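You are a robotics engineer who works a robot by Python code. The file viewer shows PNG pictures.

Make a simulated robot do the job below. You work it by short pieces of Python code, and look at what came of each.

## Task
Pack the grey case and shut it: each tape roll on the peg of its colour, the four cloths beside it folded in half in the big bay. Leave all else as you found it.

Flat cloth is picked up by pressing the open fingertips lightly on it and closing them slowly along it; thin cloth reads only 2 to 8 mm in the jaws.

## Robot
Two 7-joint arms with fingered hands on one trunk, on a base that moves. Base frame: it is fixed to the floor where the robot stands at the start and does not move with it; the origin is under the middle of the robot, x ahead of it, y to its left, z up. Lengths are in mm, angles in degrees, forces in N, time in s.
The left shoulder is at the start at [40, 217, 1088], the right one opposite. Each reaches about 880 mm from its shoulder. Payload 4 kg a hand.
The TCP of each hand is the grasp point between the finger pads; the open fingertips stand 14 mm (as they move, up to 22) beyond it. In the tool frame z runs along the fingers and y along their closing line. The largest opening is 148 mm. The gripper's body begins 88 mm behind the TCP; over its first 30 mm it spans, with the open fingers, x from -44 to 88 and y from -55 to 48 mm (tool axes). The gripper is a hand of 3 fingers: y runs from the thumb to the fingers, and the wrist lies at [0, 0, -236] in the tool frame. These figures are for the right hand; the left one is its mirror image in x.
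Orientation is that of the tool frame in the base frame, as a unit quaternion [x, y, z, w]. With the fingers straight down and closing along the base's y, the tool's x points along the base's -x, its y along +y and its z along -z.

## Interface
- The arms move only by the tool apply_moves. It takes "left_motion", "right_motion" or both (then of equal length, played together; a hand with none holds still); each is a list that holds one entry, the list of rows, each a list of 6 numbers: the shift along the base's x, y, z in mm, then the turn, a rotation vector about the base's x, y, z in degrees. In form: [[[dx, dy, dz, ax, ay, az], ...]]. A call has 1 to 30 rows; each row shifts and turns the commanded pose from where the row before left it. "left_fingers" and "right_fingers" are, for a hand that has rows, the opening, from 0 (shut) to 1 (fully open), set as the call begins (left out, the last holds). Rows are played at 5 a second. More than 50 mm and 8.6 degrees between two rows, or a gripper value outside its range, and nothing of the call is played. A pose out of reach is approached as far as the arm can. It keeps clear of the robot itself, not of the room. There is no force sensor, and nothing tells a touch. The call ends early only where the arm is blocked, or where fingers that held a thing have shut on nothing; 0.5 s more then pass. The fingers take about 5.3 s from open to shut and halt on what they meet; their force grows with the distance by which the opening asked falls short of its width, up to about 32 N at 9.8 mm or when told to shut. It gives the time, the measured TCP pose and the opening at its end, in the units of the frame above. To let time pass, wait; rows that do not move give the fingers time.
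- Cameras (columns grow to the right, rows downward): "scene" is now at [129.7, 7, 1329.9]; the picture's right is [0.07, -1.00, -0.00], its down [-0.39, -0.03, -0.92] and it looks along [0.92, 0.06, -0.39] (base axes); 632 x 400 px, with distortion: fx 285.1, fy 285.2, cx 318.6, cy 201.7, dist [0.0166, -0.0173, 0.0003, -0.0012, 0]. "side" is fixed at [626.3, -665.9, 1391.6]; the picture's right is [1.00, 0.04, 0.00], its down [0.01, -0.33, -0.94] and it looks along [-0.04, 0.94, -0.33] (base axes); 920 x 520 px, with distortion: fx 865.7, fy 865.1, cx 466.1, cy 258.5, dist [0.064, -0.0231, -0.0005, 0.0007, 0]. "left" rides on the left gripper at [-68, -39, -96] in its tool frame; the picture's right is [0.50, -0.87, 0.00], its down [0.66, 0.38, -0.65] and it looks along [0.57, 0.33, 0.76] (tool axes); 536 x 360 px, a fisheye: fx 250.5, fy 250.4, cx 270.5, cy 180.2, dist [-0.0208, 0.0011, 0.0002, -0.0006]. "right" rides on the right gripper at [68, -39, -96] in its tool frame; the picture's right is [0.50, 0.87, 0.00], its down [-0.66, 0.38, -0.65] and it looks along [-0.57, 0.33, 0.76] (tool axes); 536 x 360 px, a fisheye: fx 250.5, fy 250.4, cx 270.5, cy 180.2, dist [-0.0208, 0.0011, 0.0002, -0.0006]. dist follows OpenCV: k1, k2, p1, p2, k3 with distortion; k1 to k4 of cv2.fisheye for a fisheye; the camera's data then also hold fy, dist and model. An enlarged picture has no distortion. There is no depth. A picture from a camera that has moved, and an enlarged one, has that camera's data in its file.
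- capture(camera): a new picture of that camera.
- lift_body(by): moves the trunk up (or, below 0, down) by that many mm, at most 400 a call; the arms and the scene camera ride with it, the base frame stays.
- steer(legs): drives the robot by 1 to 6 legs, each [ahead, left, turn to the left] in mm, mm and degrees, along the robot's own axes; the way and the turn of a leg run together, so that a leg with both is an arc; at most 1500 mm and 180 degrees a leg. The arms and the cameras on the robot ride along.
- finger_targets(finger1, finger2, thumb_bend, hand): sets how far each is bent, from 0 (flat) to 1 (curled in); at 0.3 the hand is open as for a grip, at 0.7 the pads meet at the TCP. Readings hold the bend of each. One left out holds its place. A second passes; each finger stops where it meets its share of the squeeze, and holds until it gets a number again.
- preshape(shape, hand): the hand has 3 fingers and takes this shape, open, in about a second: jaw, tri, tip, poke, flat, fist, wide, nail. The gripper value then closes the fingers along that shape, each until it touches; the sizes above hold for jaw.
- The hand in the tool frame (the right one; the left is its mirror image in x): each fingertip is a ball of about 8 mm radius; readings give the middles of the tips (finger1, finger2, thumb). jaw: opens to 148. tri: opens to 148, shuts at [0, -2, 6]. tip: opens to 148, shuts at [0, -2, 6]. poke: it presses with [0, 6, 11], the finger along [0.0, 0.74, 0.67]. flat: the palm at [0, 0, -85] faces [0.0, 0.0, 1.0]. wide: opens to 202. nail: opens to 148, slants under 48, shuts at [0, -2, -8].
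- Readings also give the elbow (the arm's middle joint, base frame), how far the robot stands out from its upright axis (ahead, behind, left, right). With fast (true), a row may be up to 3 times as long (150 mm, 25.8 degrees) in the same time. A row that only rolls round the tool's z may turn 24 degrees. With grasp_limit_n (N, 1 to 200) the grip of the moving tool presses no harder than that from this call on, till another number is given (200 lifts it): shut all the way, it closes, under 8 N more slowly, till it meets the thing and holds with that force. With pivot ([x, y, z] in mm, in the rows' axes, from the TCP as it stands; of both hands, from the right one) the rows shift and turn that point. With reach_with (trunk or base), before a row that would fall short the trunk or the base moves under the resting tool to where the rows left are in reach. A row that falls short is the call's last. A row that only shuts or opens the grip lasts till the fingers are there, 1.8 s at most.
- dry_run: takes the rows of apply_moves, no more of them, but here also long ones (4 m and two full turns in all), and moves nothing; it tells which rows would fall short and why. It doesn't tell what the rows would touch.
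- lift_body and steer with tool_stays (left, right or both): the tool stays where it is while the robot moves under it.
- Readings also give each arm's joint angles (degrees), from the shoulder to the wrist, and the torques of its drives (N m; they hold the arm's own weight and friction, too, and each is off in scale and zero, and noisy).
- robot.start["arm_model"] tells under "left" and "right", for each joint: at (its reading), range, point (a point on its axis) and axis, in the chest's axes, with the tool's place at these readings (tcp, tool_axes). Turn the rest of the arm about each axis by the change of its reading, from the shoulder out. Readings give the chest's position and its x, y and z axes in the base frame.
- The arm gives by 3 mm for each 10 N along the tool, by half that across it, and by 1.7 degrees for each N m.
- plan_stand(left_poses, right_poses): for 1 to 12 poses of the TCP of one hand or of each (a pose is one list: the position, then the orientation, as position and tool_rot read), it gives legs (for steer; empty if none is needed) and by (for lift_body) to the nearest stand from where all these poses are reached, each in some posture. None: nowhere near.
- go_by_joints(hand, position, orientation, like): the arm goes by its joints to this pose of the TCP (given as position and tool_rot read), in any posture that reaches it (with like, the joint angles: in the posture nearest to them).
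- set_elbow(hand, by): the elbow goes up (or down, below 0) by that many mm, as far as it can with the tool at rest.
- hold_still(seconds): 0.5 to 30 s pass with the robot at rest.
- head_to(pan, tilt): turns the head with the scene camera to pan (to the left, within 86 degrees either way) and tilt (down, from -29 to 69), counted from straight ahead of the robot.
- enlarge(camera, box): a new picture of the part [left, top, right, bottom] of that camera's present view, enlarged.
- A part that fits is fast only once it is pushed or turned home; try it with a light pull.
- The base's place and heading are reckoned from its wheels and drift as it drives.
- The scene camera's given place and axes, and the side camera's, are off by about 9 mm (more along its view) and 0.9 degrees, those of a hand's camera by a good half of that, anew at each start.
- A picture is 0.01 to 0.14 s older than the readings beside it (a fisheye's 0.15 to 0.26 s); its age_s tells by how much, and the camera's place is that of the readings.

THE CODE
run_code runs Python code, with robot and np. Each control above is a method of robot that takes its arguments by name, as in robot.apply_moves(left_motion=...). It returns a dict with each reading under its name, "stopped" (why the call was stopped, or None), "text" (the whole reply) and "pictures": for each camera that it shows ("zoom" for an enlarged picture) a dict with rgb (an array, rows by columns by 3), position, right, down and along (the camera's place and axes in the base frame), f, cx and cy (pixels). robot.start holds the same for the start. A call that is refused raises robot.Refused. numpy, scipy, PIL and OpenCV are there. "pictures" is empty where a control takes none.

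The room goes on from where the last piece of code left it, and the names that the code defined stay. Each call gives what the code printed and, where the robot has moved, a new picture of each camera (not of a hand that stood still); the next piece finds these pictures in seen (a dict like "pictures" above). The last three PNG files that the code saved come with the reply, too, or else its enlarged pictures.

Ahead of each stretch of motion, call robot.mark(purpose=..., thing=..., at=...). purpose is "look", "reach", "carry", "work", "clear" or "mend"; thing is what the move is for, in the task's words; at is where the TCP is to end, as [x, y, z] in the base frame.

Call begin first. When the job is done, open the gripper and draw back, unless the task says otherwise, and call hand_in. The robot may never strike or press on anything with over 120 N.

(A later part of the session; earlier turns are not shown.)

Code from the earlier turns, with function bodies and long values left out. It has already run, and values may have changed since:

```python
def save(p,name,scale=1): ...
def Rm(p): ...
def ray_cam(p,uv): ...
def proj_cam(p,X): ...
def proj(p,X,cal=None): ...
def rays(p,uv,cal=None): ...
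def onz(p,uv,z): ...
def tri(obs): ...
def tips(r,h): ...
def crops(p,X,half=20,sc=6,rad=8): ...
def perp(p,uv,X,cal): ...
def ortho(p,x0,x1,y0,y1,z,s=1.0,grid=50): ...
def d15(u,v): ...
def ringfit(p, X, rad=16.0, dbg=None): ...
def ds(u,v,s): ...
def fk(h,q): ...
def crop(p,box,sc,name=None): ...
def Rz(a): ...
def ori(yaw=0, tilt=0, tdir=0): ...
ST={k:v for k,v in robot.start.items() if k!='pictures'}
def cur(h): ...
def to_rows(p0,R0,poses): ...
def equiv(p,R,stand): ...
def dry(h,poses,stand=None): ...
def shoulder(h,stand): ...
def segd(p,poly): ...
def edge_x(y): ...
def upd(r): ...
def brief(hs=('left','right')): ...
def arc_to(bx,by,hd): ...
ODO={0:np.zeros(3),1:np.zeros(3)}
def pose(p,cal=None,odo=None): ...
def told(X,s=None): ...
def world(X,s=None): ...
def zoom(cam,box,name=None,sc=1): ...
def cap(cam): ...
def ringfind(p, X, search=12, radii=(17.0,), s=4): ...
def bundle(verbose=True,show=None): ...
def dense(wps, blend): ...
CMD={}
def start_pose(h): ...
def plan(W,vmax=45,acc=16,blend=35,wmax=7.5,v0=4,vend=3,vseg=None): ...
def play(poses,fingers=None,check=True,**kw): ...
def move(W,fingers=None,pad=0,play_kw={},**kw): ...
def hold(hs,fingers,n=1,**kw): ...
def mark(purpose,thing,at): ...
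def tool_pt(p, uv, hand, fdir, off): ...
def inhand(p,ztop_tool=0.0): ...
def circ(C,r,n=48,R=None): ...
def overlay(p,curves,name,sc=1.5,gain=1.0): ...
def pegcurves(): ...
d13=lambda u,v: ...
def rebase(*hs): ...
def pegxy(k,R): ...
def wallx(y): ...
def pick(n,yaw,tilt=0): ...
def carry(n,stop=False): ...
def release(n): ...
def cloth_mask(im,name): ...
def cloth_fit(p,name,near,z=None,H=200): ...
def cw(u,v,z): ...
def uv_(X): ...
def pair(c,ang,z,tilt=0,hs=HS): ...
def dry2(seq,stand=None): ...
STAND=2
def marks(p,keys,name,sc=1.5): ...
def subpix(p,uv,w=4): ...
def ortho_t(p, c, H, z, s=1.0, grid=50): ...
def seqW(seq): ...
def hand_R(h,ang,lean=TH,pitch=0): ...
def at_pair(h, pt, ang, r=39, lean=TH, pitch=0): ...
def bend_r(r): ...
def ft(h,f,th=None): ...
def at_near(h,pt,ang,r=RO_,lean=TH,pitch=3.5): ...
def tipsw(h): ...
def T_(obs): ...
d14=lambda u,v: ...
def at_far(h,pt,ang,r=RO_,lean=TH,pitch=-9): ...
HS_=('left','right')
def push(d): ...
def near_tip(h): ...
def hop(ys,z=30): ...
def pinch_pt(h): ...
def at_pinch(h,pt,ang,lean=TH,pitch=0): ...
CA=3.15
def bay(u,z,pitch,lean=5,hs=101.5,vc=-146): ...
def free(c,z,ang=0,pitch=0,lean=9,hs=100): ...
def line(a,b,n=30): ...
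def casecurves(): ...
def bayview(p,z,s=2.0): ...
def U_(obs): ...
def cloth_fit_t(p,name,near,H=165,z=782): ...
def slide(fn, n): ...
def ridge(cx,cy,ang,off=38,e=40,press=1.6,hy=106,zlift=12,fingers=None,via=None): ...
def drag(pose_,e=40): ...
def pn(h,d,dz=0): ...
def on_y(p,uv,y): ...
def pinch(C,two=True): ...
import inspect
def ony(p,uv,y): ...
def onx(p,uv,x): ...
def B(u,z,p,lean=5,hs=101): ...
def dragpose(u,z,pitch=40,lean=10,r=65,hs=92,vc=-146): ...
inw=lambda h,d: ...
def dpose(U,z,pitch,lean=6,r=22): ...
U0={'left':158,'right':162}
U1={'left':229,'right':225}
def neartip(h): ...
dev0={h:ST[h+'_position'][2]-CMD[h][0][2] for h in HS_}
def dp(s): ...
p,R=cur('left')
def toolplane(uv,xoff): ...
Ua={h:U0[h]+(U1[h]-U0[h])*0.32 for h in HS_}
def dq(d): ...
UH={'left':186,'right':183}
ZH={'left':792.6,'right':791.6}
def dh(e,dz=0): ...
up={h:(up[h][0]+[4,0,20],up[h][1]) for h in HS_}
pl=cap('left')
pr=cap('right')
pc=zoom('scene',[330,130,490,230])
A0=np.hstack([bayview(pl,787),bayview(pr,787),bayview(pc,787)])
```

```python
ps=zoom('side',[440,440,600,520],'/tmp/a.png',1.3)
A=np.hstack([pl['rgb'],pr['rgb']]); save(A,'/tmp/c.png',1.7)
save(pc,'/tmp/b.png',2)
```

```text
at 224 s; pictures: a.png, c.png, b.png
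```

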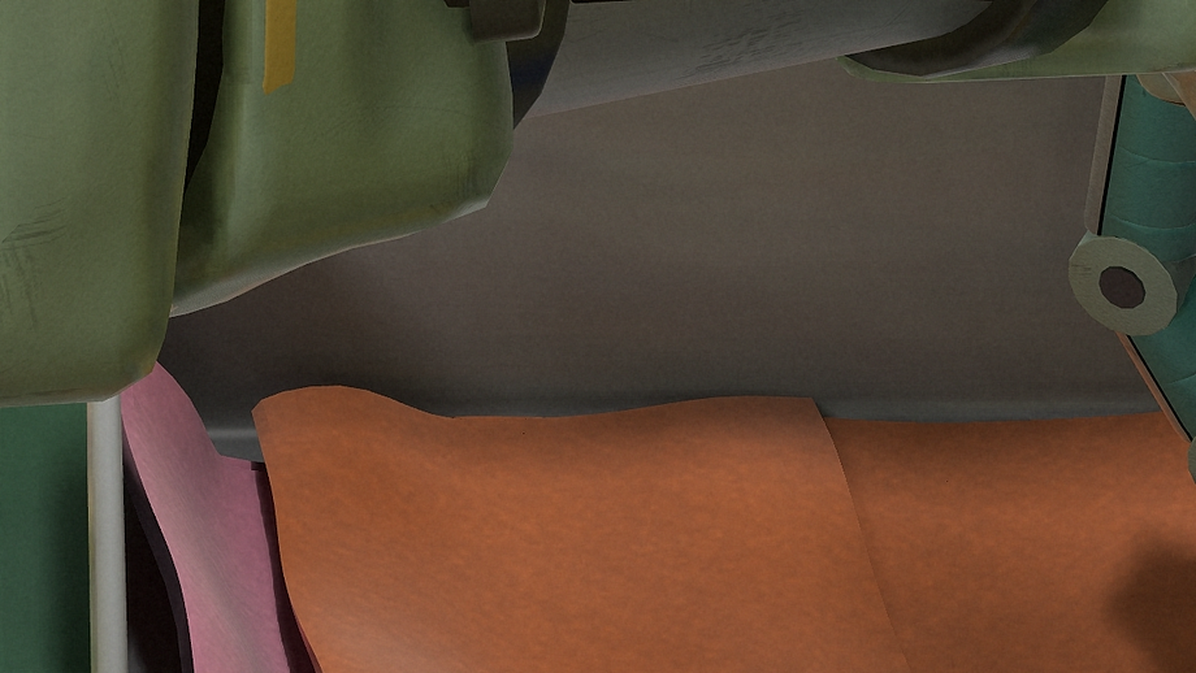

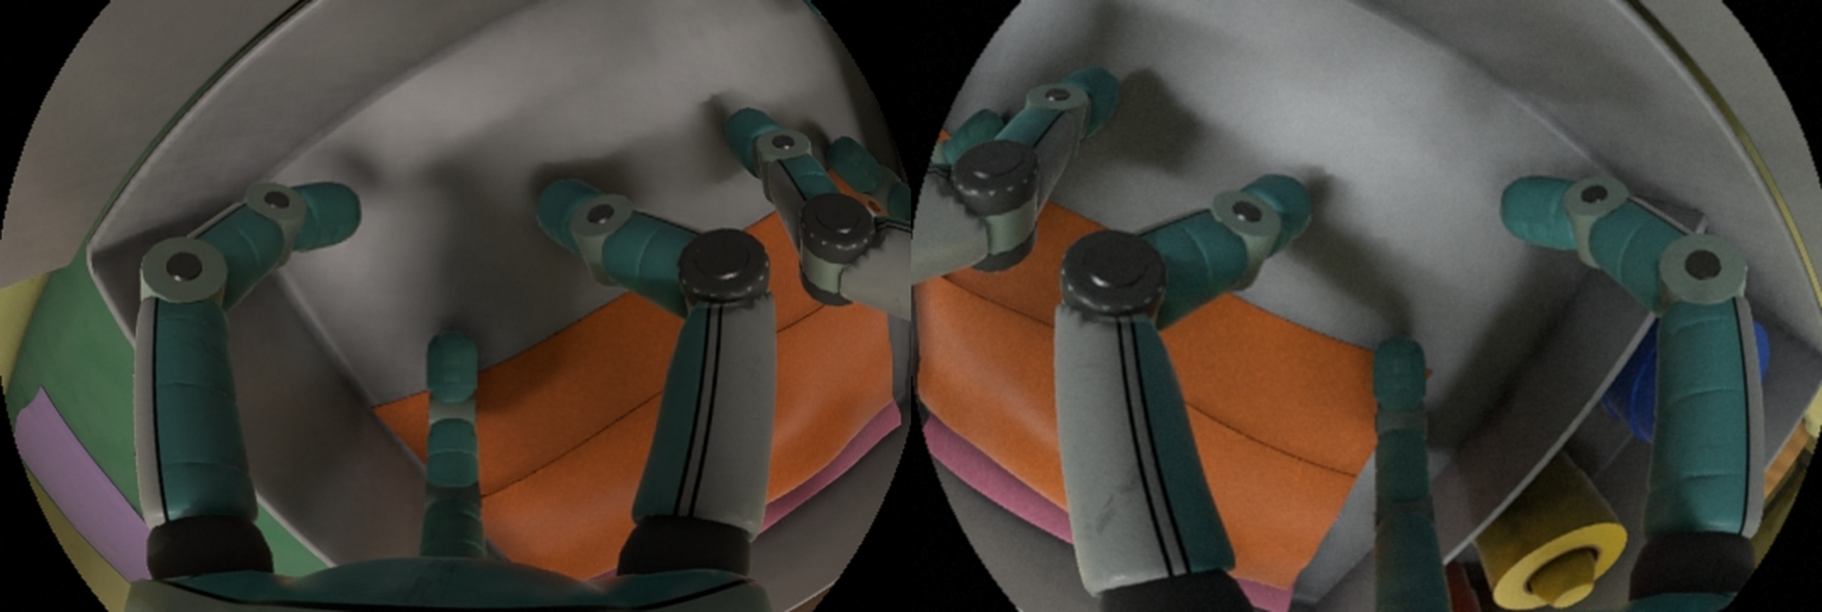

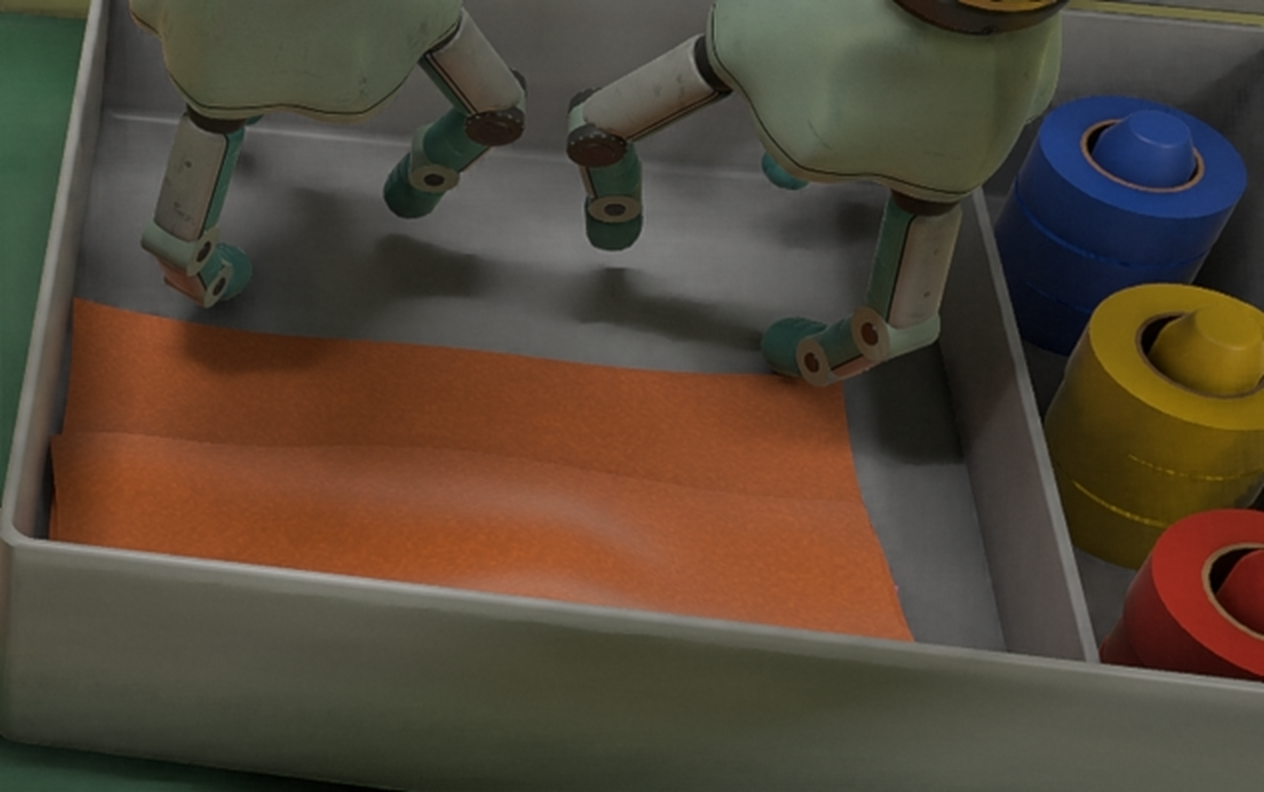

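```python
VD={'left':-42,'right':-218}
UH={'left':163.5,'right':166.5}; ZH={'left':792.8,'right':791.6}
def dh(e,dz=0): return dpose({h:UH[h]-e for h in HS_},{h:ZH[h]+dz for h in HS_},15.5-e*0.2,6,38)
print(dry2([dh(0,7),dh(0),dh(38)]))
mark('mend','orange cloth',dh(0)['right'][0])
r=move(seqW([dh(0,7),dh(0)]),vseg=[14,4],blend=3)
print({h:(neartip(h).round(1),round(ST[h+'_position'][2]-CMD[h][0][2],1)) for h in HS_}, ST['left_fingertips'],ST['right_fingertips'])
```

```text
every row is in reach
 left: 4 rows, at [777.5 146.8 811.9], off [0.9 0.2 2.6], 0.4 deg, w 59.6, t 225.1
 right: 4 rows, at [787.5   7.1 811.8], off [ 0.2 -0.4  3.7], 0.4 deg, w 59.6, t 225.1
{'left': (array([166.3, -42.8, 797.2]), np.float64(2.6)), 'right': (array([ 169.4, -217.9,  797.2]), np.float64(3.7))} [[-32.2, 18.9, 6.5], [30.5, 18.1, 5.1], [-0.4, -37.7, 5.6]] [[32.8, 19.1, 5.7], [-29.9, 18.2, 5.2], [0.5, -38.0, 6.3]]
at 225 s; pictures: scene, right, left, side
```

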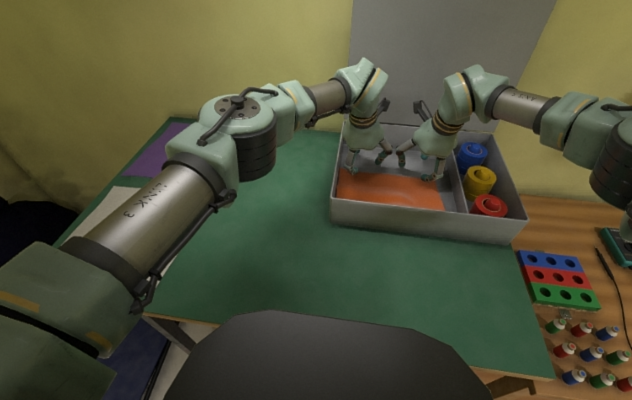

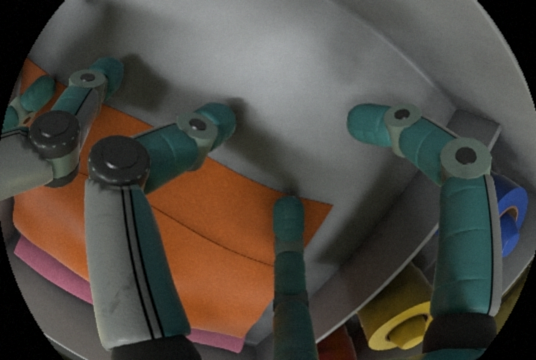

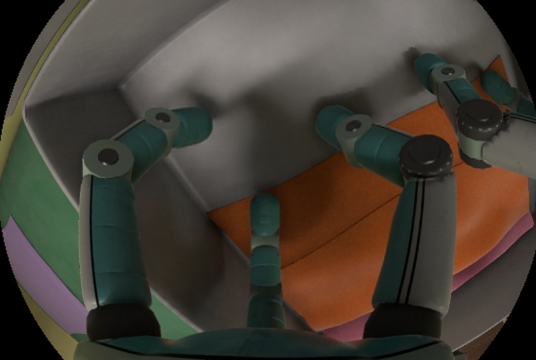

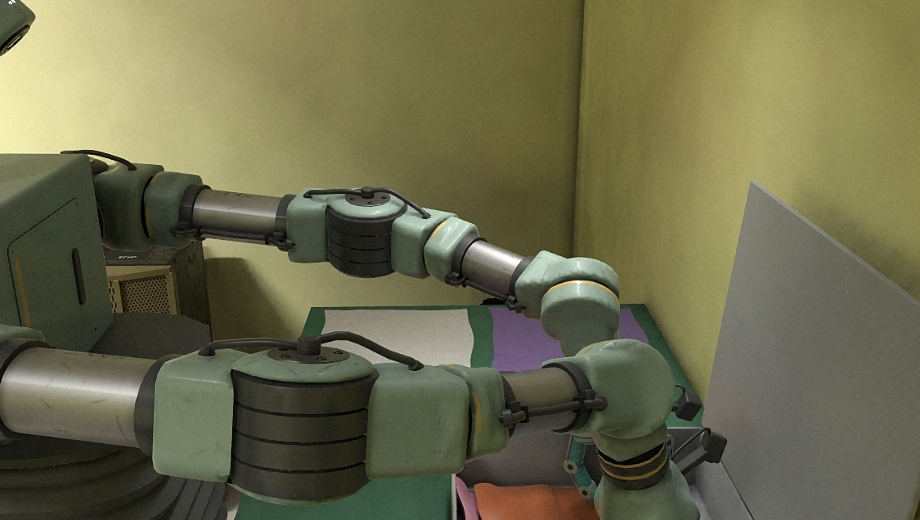

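```python
DZ={'left':1.7,'right':2.8}
def dh2(e): 
    k=min(1,e/3)
    return dpose({h:UH[h]-e for h in HS_},{h:ZH[h]+DZ[h]*k for h in HS_},15.5-e*0.2,6,38)
mark('mend','orange cloth',dh2(30)['right'][0])
r=play(slide(lambda s:dh2(30*s),9))
print({h:(neartip(h).round(1),round(ST[h+'_position'][2]-CMD[h][0][2],1)) for h in HS_}, ST['left_fingertips'],ST['right_fingertips'])
pl=cap('left'); pr=cap('right'); pc=zoom('scene',[330,140,470,228],'/tmp/b.png',2)
A=np.hstack([pl['rgb'],pr['rgb']]); save(A,'/tmp/c.png',1.7)
ps=zoom('side',[440,440,620,520],'/tmp/a.png',1.3)
```

```text
left: 9 rows, at [749.2 144.9 811.1], off [ 1.  -0.2  3.3], 0.5 deg, w 60.5, t 227.6
 right: 9 rows, at [759.9   6.5 810.8], off [1.  0.5 3.1], 0.3 deg, w 60.1, t 227.6
{'left': (array([133. , -41.4, 797.8]), np.float64(3.3)), 'right': (array([ 136. , -217.8,  797.3]), np.float64(3.1))} [[-32.2, 18.9, 6.5], [34.3, 19.9, 5.7], [-0.4, -37.7, 5.6]] [[32.8, 19.1, 5.7], [-34.4, 19.3, 6.1], [0.5, -38.0, 6.3]]
at 228 s; pictures: scene, right, left, side, b.png, c.png, a.png
```

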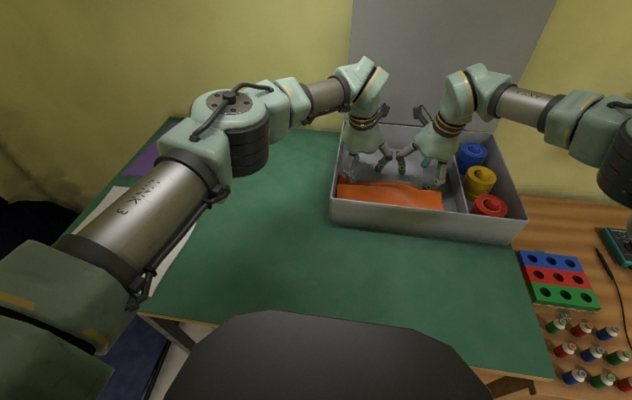

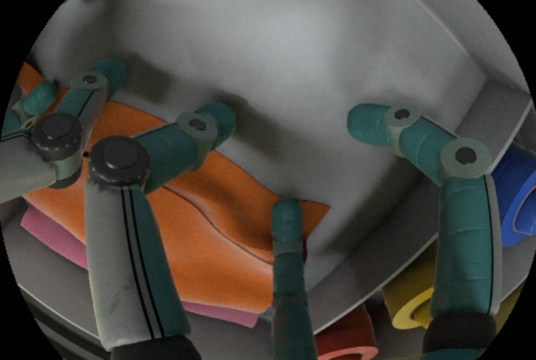

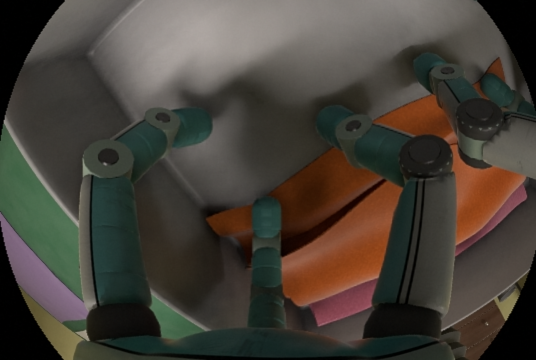

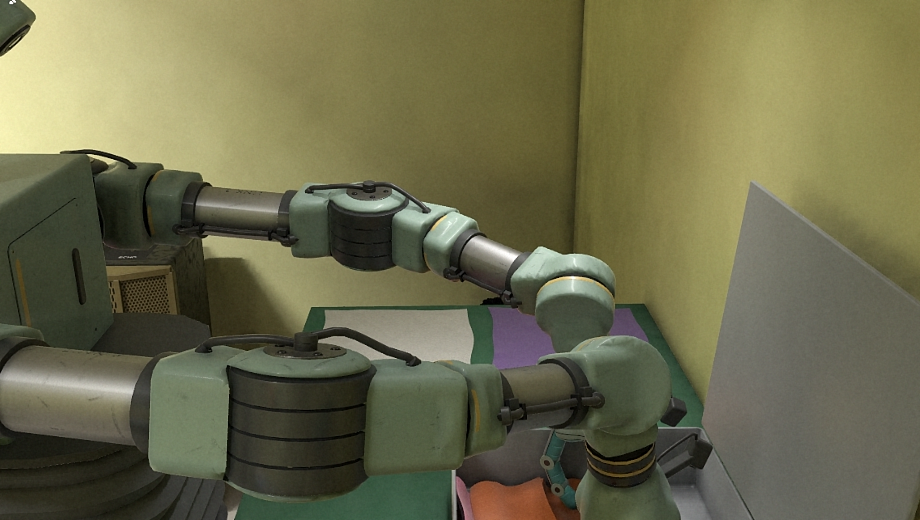

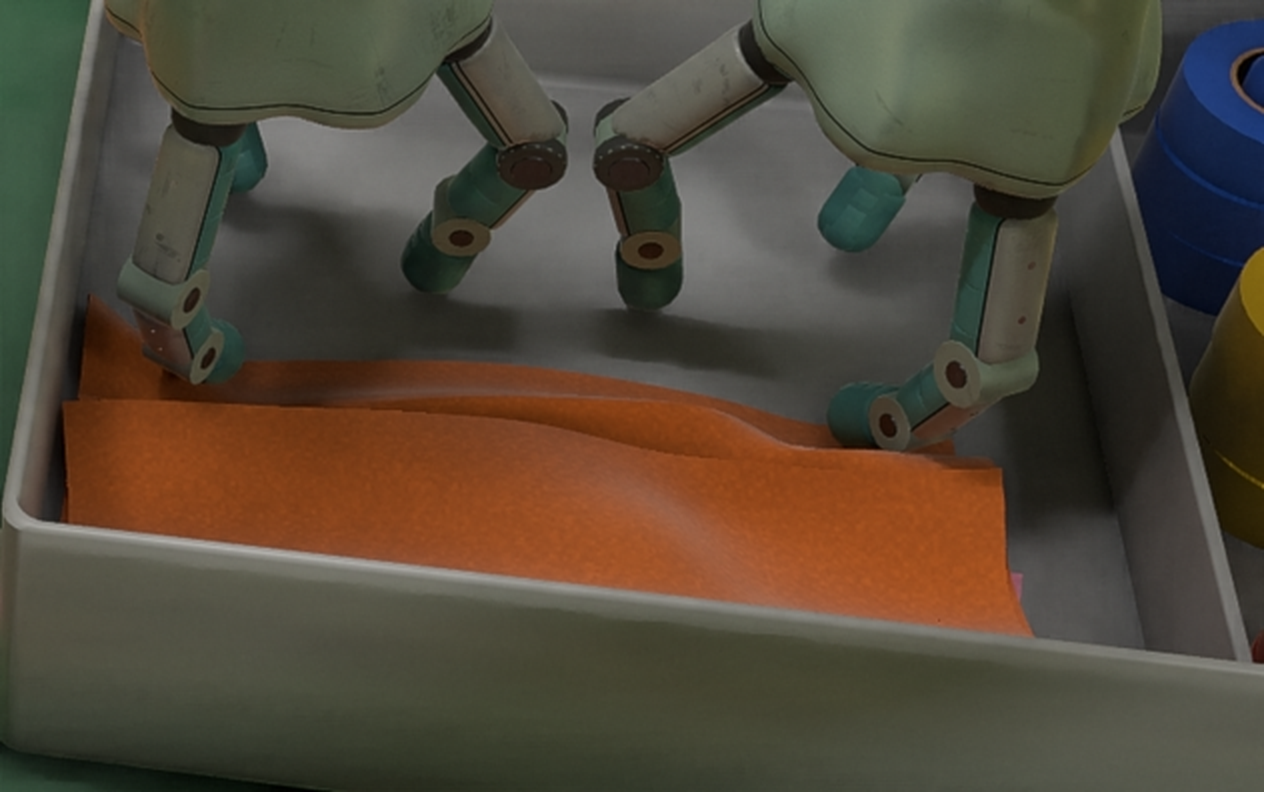

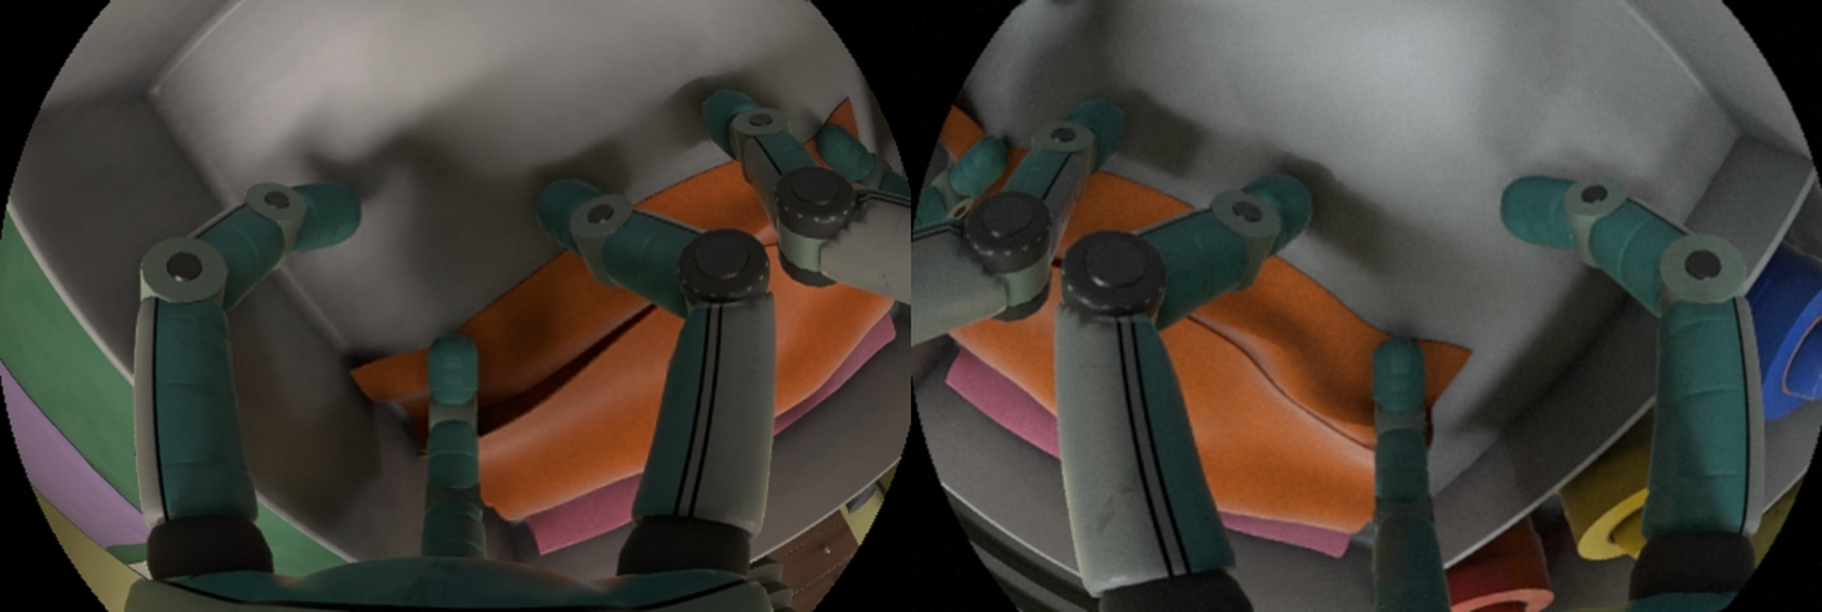

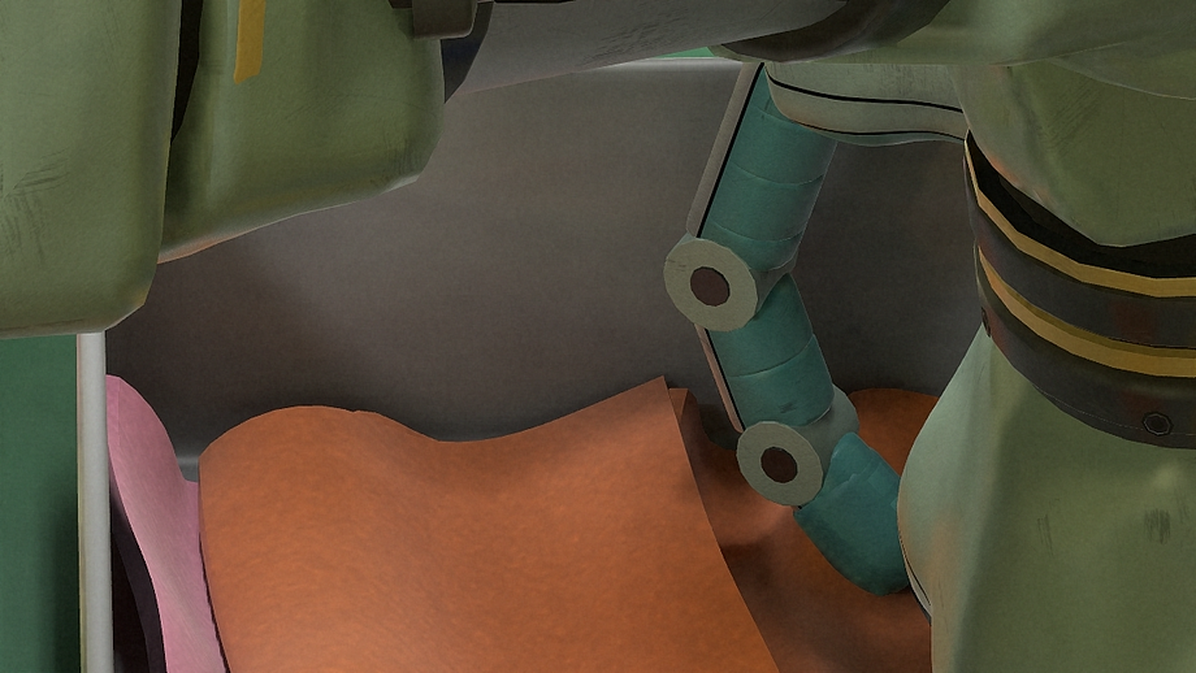

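```python
zl=zoom('left',[190,170,400,311],'/tmp/a.png',2)
zr=zoom('right',[140,160,350,301],'/tmp/b.png',2)
zs=zoom('side',[520,470,610,520],'/tmp/c.png',1.3)
```

```text
at 228 s; pictures: a.png, b.png, c.png
```

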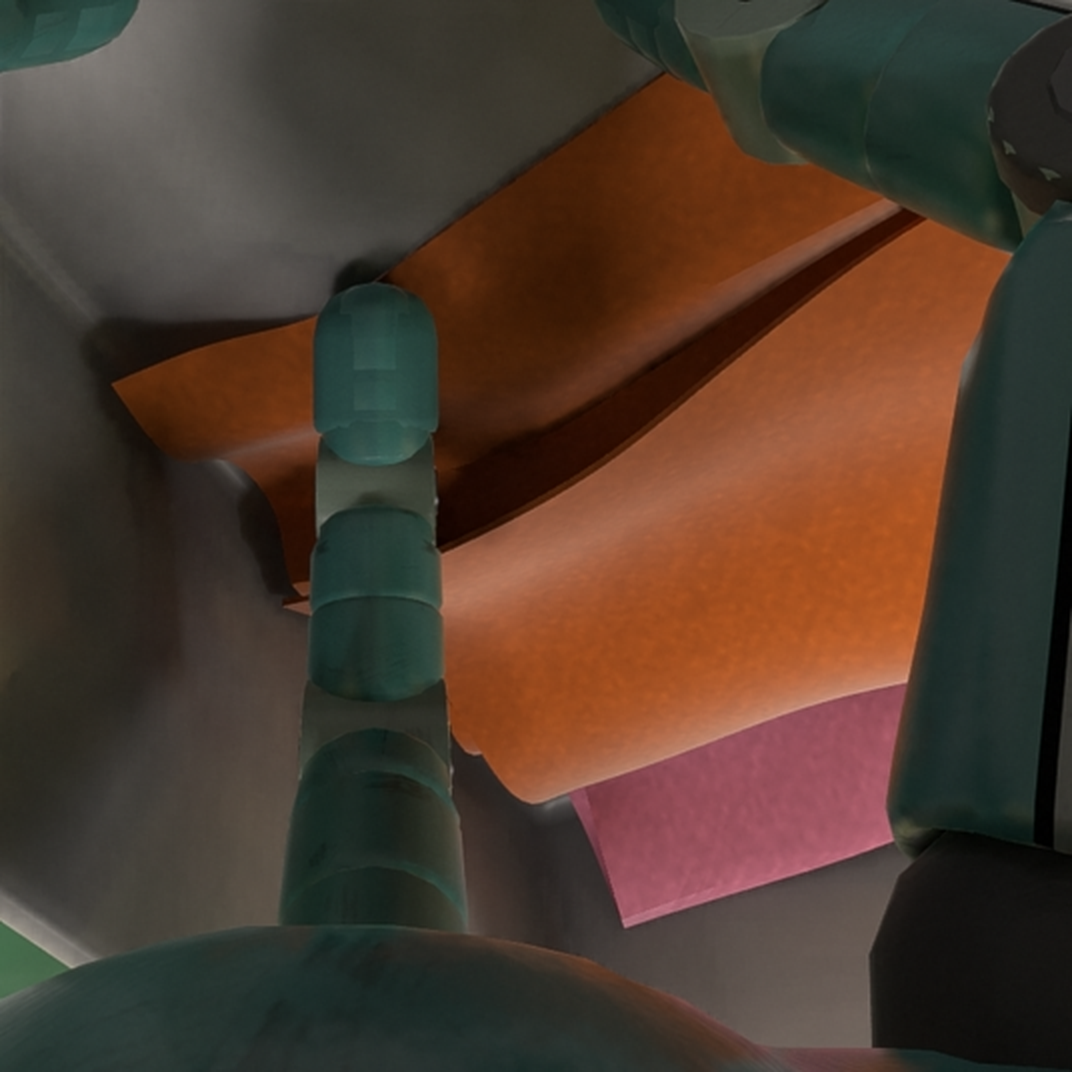

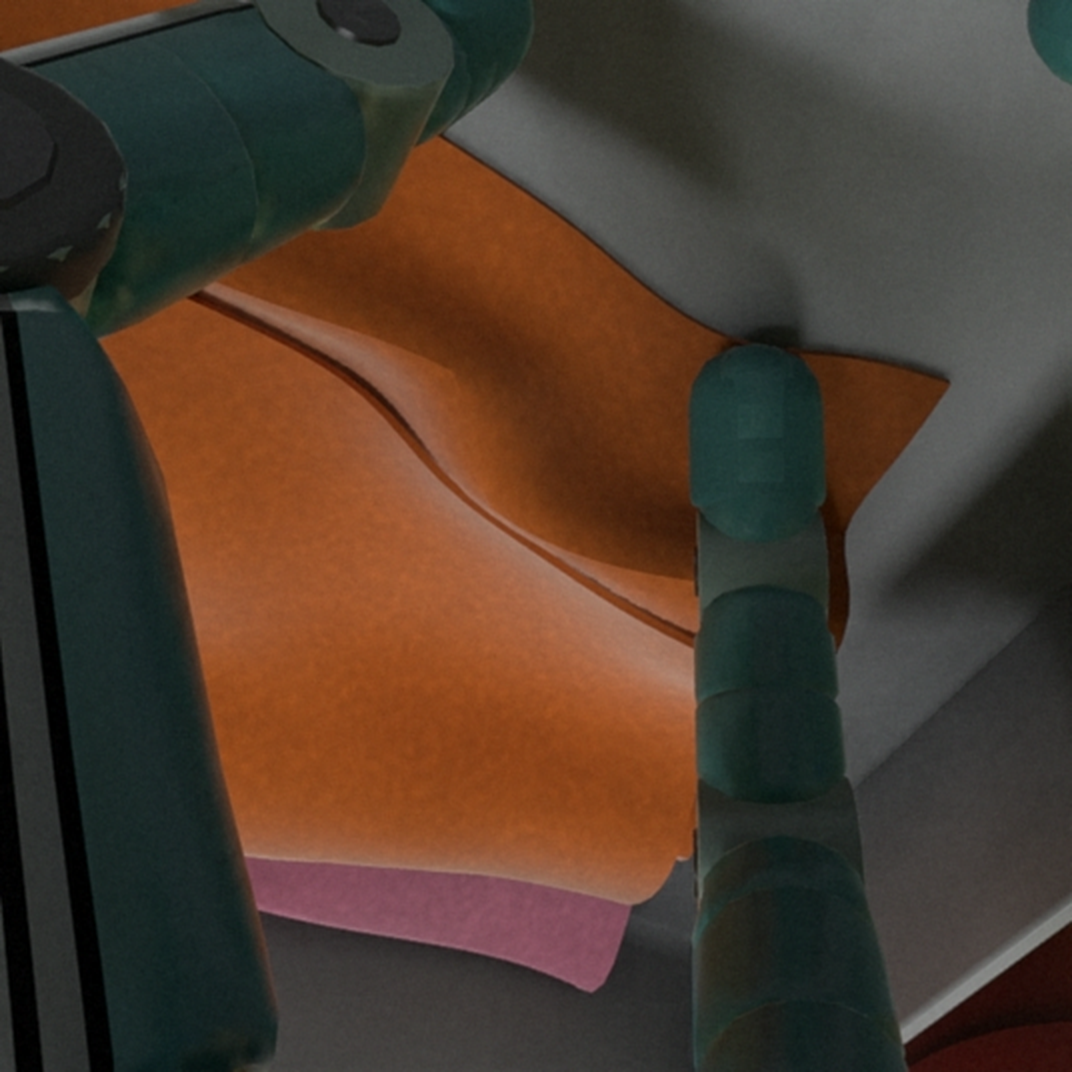

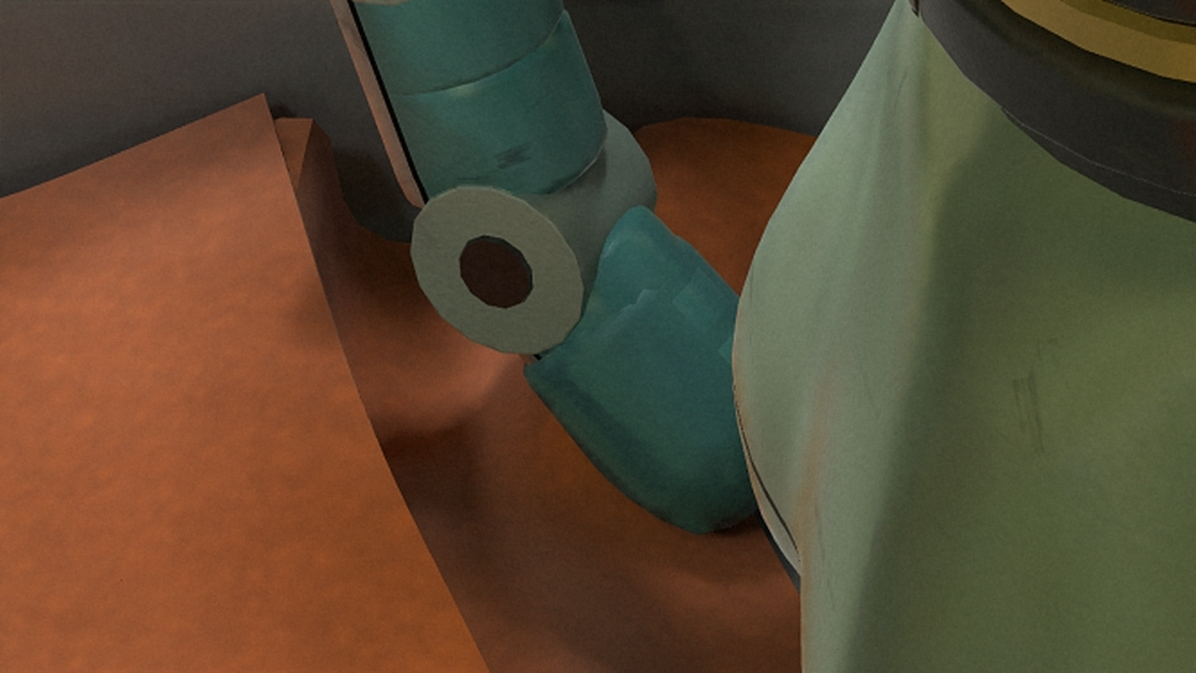

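```python
VP={'left':-46,'right':-220}
def sp(U,z,r,pitch=0,lean=13):
    zz=z if isinstance(z,dict) else {h:z for h in HS_}
    return {h:at_pair(h,cw(U[h],VP[h],zz[h]),CA,r,lean,pitch) for h in HS_}
UP={'left':137,'right':140}
a=dh2(12); b={h:(a[h][0]+[1,0,20],a[h][1]) for h in HS_}
hv=sp(UP,820,38)
print(dry2([a,b,hv,sp(UP,796,26)]))
print({h:uv_(hv[h][0]).round(0) for h in HS_})
mark('mend','orange cloth',hv['right'][0])
r=move(seqW([a,b,hv]),vseg=[6,12,20],blend=[1.5,10])
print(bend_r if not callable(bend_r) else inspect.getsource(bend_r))
ft('left',0.605,0.49); ft('right',0.605,0.49)
pl=cap('left'); pr=cap('right'); pc=zoom('scene',[330,140,470,228],'/tmp/b.png',2)
A0=np.hstack([bayview(pl,790),bayview(pr,790),bayview(pc,790)]); save(A0,'/tmp/a.png',1.0)
```

```text
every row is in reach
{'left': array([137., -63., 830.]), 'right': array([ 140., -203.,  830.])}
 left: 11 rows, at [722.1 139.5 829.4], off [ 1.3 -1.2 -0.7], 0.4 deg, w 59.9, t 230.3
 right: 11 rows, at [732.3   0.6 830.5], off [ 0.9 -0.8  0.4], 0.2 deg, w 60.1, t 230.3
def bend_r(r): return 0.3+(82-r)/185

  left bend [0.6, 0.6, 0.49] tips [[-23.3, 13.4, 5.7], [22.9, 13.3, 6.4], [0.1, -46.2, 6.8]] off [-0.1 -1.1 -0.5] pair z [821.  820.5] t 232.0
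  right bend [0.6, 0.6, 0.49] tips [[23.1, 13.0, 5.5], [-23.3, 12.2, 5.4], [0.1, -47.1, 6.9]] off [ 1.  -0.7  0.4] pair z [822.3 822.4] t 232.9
at 233 s; pictures: scene, right, left, side, b.png, a.png
```

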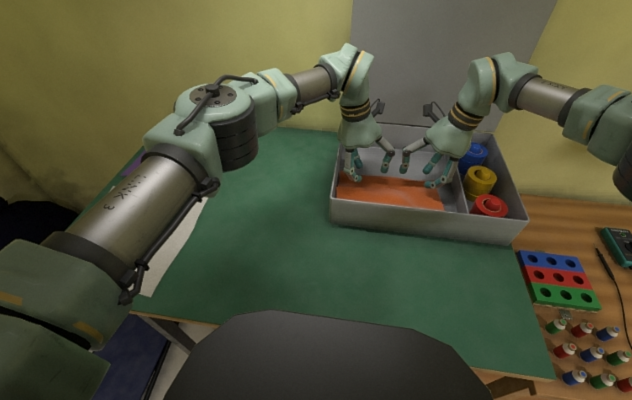

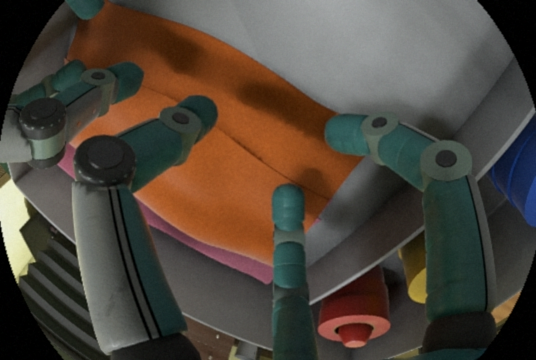

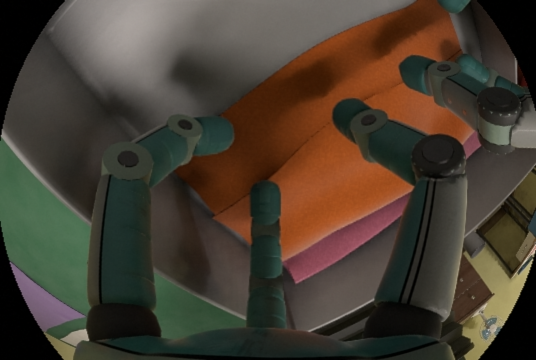

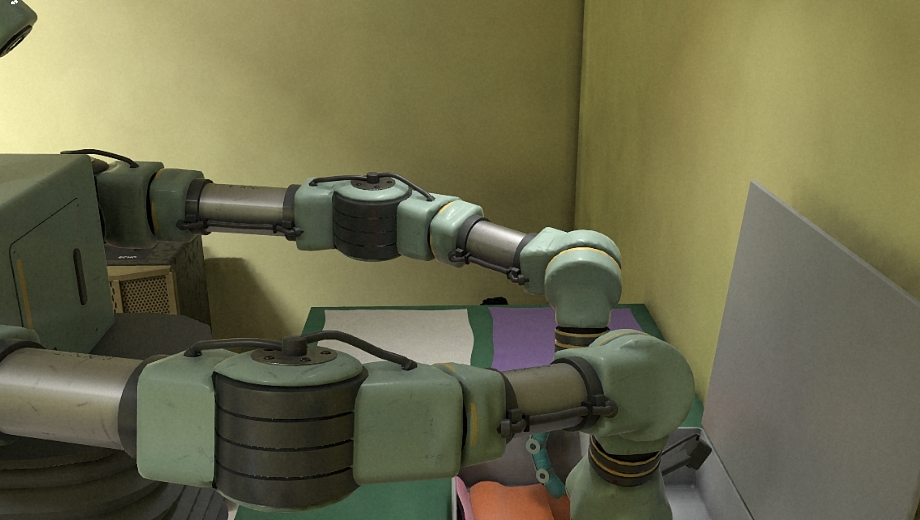

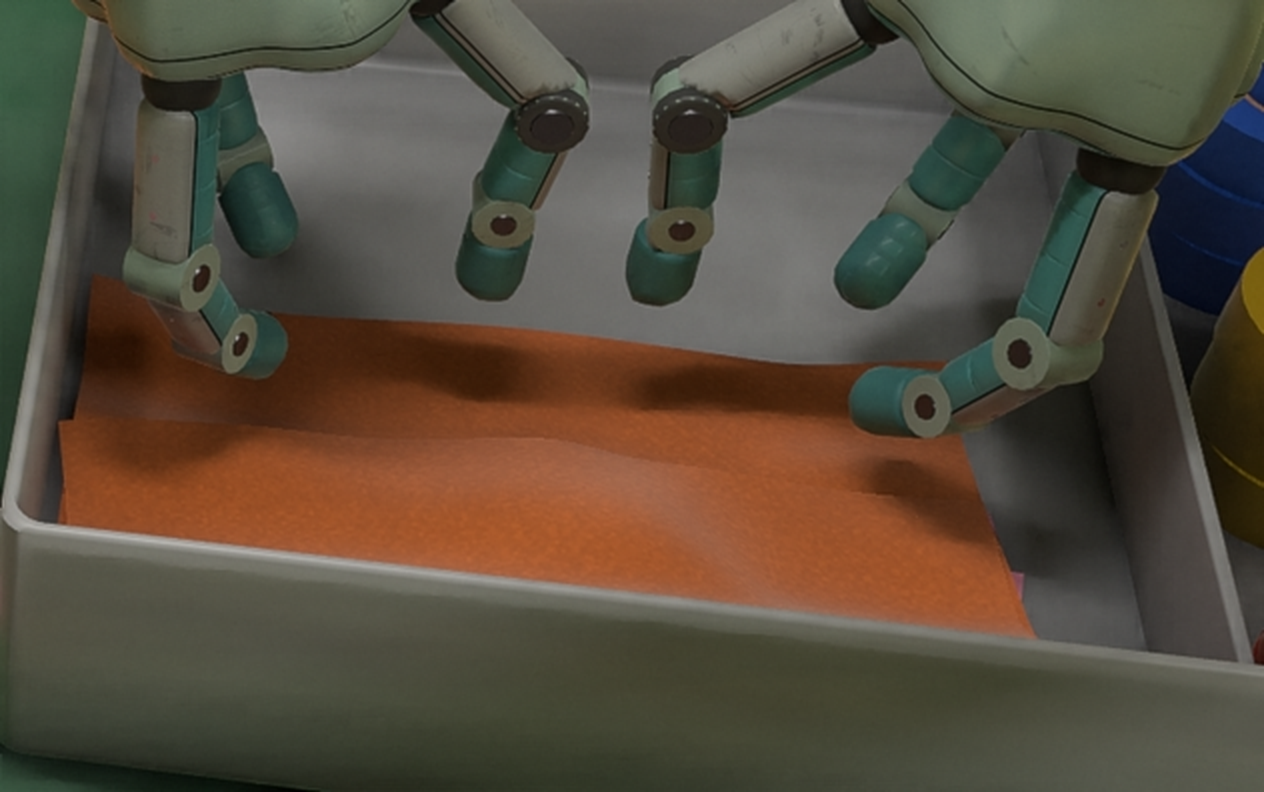

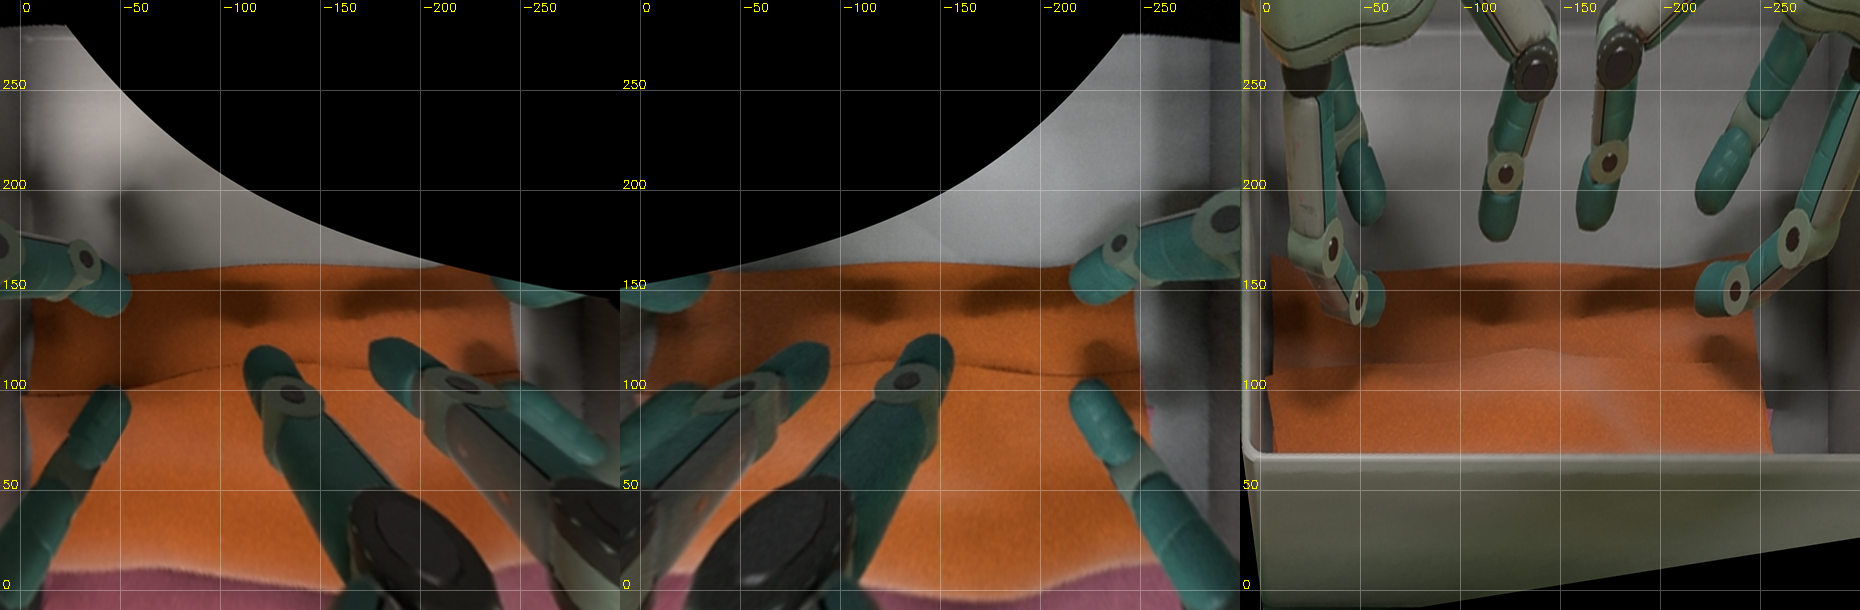

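```python
rebase(*HS_)
UP={'left':132,'right':136}
g1=sp(UP,803,26.5,-1.5); g2=sp(UP,795.8,26.5,-1.5)
mark('mend','orange cloth',g2['right'][0])
r=move(seqW([g1,g2]),vseg=[12,4],blend=2)
for h in HS_: print(h,[uv_(t).round(1).tolist() for t in tipsw(h)])
pl=cap('left'); pr=cap('right'); A=np.hstack([pl['rgb'],pr['rgb']]); save(A,'/tmp/a.png',1.7)
```

```text
left: 4 rows, at [715.  146.4 806.6], off [-0.7  0.4  2. ], 0.3 deg, w 47.9, t 234.1
 right: 4 rows, at [727.8  -3.9 806.4], off [-0.2  0.5  1.8], 0.2 deg, w 48.2, t 234.1
left [[153.9, -46.4, 797.1], [108.4, -45.7, 798.0], [131.8, -103.7, 810.4]]
right [[158.2, -219.3, 798.2], [112.6, -218.6, 799.0], [136.3, -160.4, 810.2]]
at 234 s; pictures: scene, right, left, side, a.png
```

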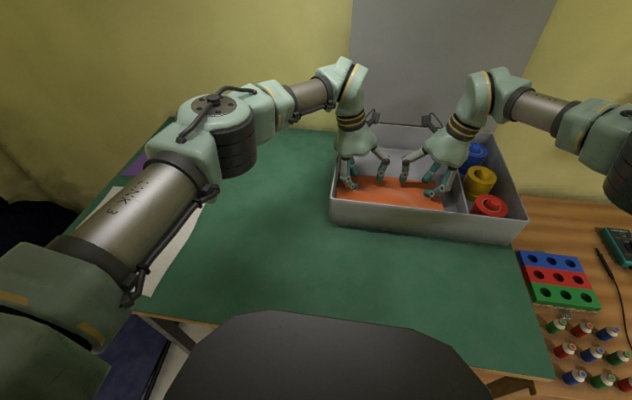

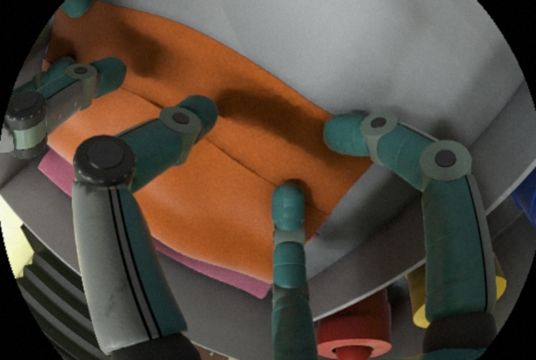

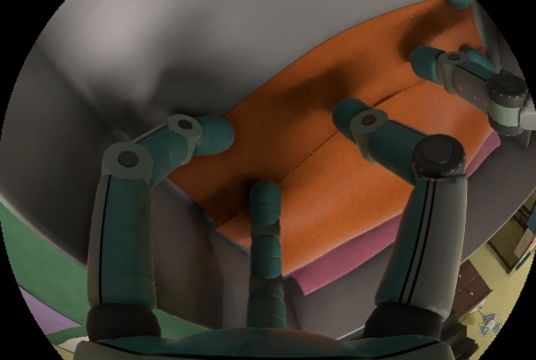

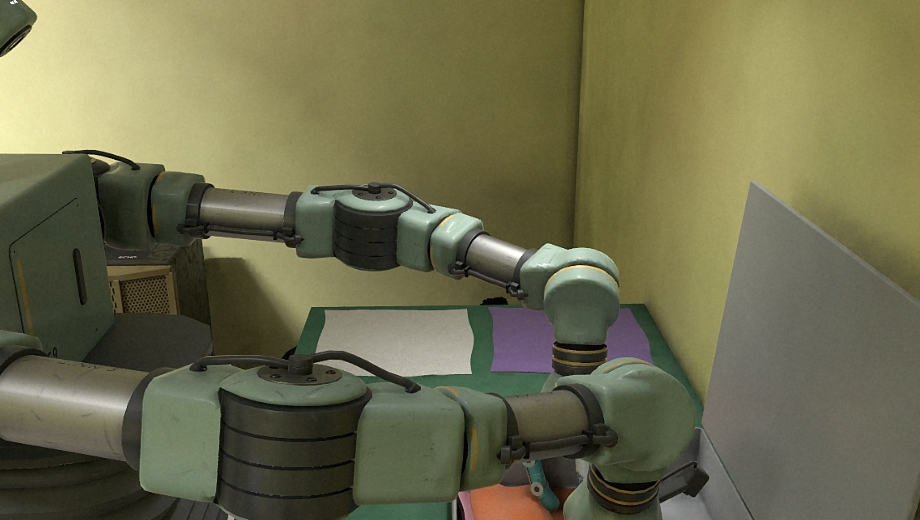

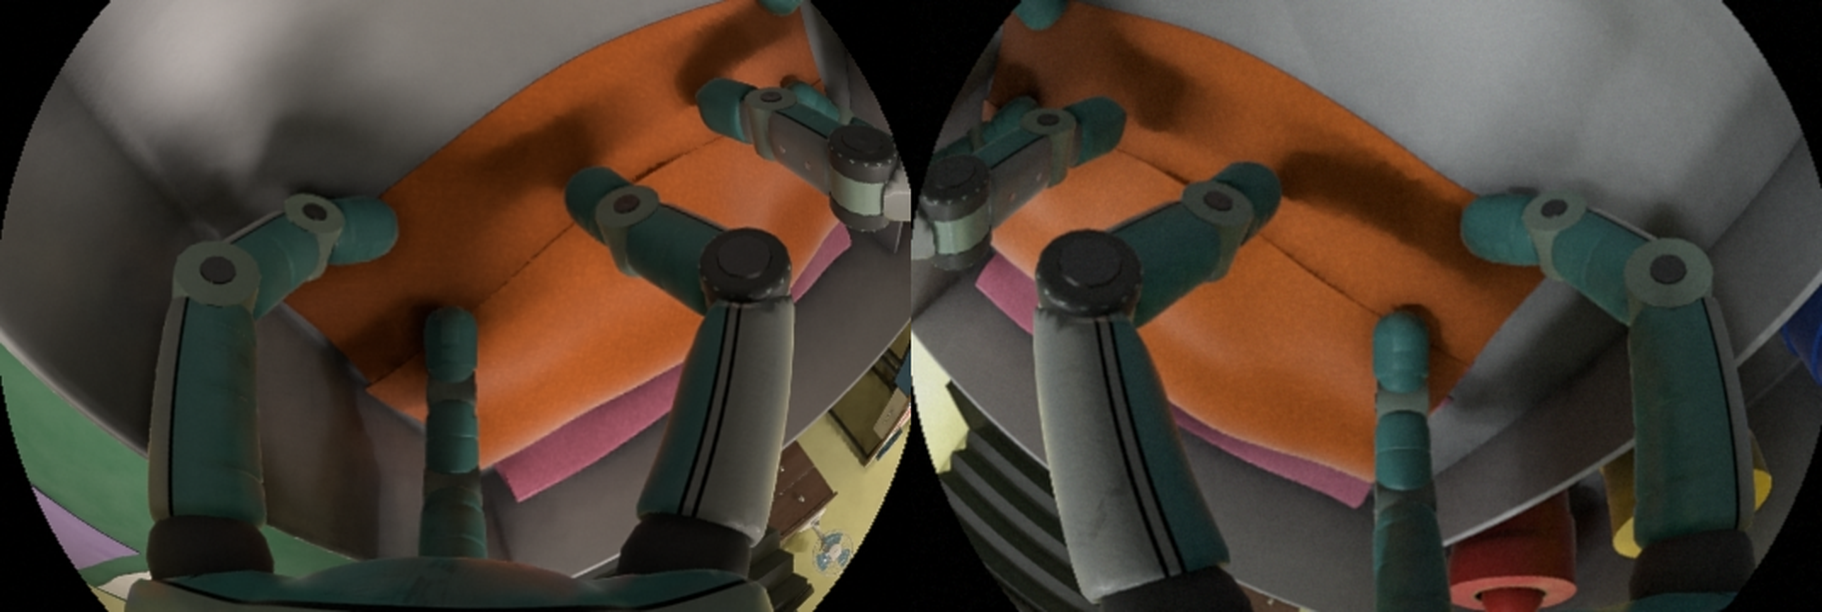

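```python
ft('left',0.655); ft('right',0.655)
for h in HS_: print(h,[uv_(t).round(1).tolist() for t in tipsw(h)])
zl=zoom('left',[170,90,380,231]); zr=zoom('right',[160,90,370,231])
A=np.hstack([zl['rgb'],zr['rgb']]); save(A,'/tmp/a.png',1.7)
pc=zoom('scene',[330,140,470,228],'/tmp/b.png',2)
```

```text
left bend [0.65, 0.65, 0.49] tips [[-15.0, 8.2, 5.1], [14.5, 7.8, 6.2], [0.1, -46.2, 6.8]] off [-1.   0.6  0.7] pair z [798.1 797.9] t 235.0
  right bend [0.66, 0.65, 0.49] tips [[15.2, 7.0, 6.8], [-14.6, 9.3, 5.9], [0.1, -47.1, 6.9]] off [-0.1  0.3  0.7] pair z [796.7 797.8] t 235.9
left [[146.2, -50.2, 798.2], [116.7, -51.0, 798.0], [131.7, -103.7, 809.1]]
right [[151.2, -213.4, 796.7], [121.4, -215.8, 797.8], [136.4, -160.6, 809.1]]
at 236 s; pictures: scene, right, left, side, a.png, b.png
```

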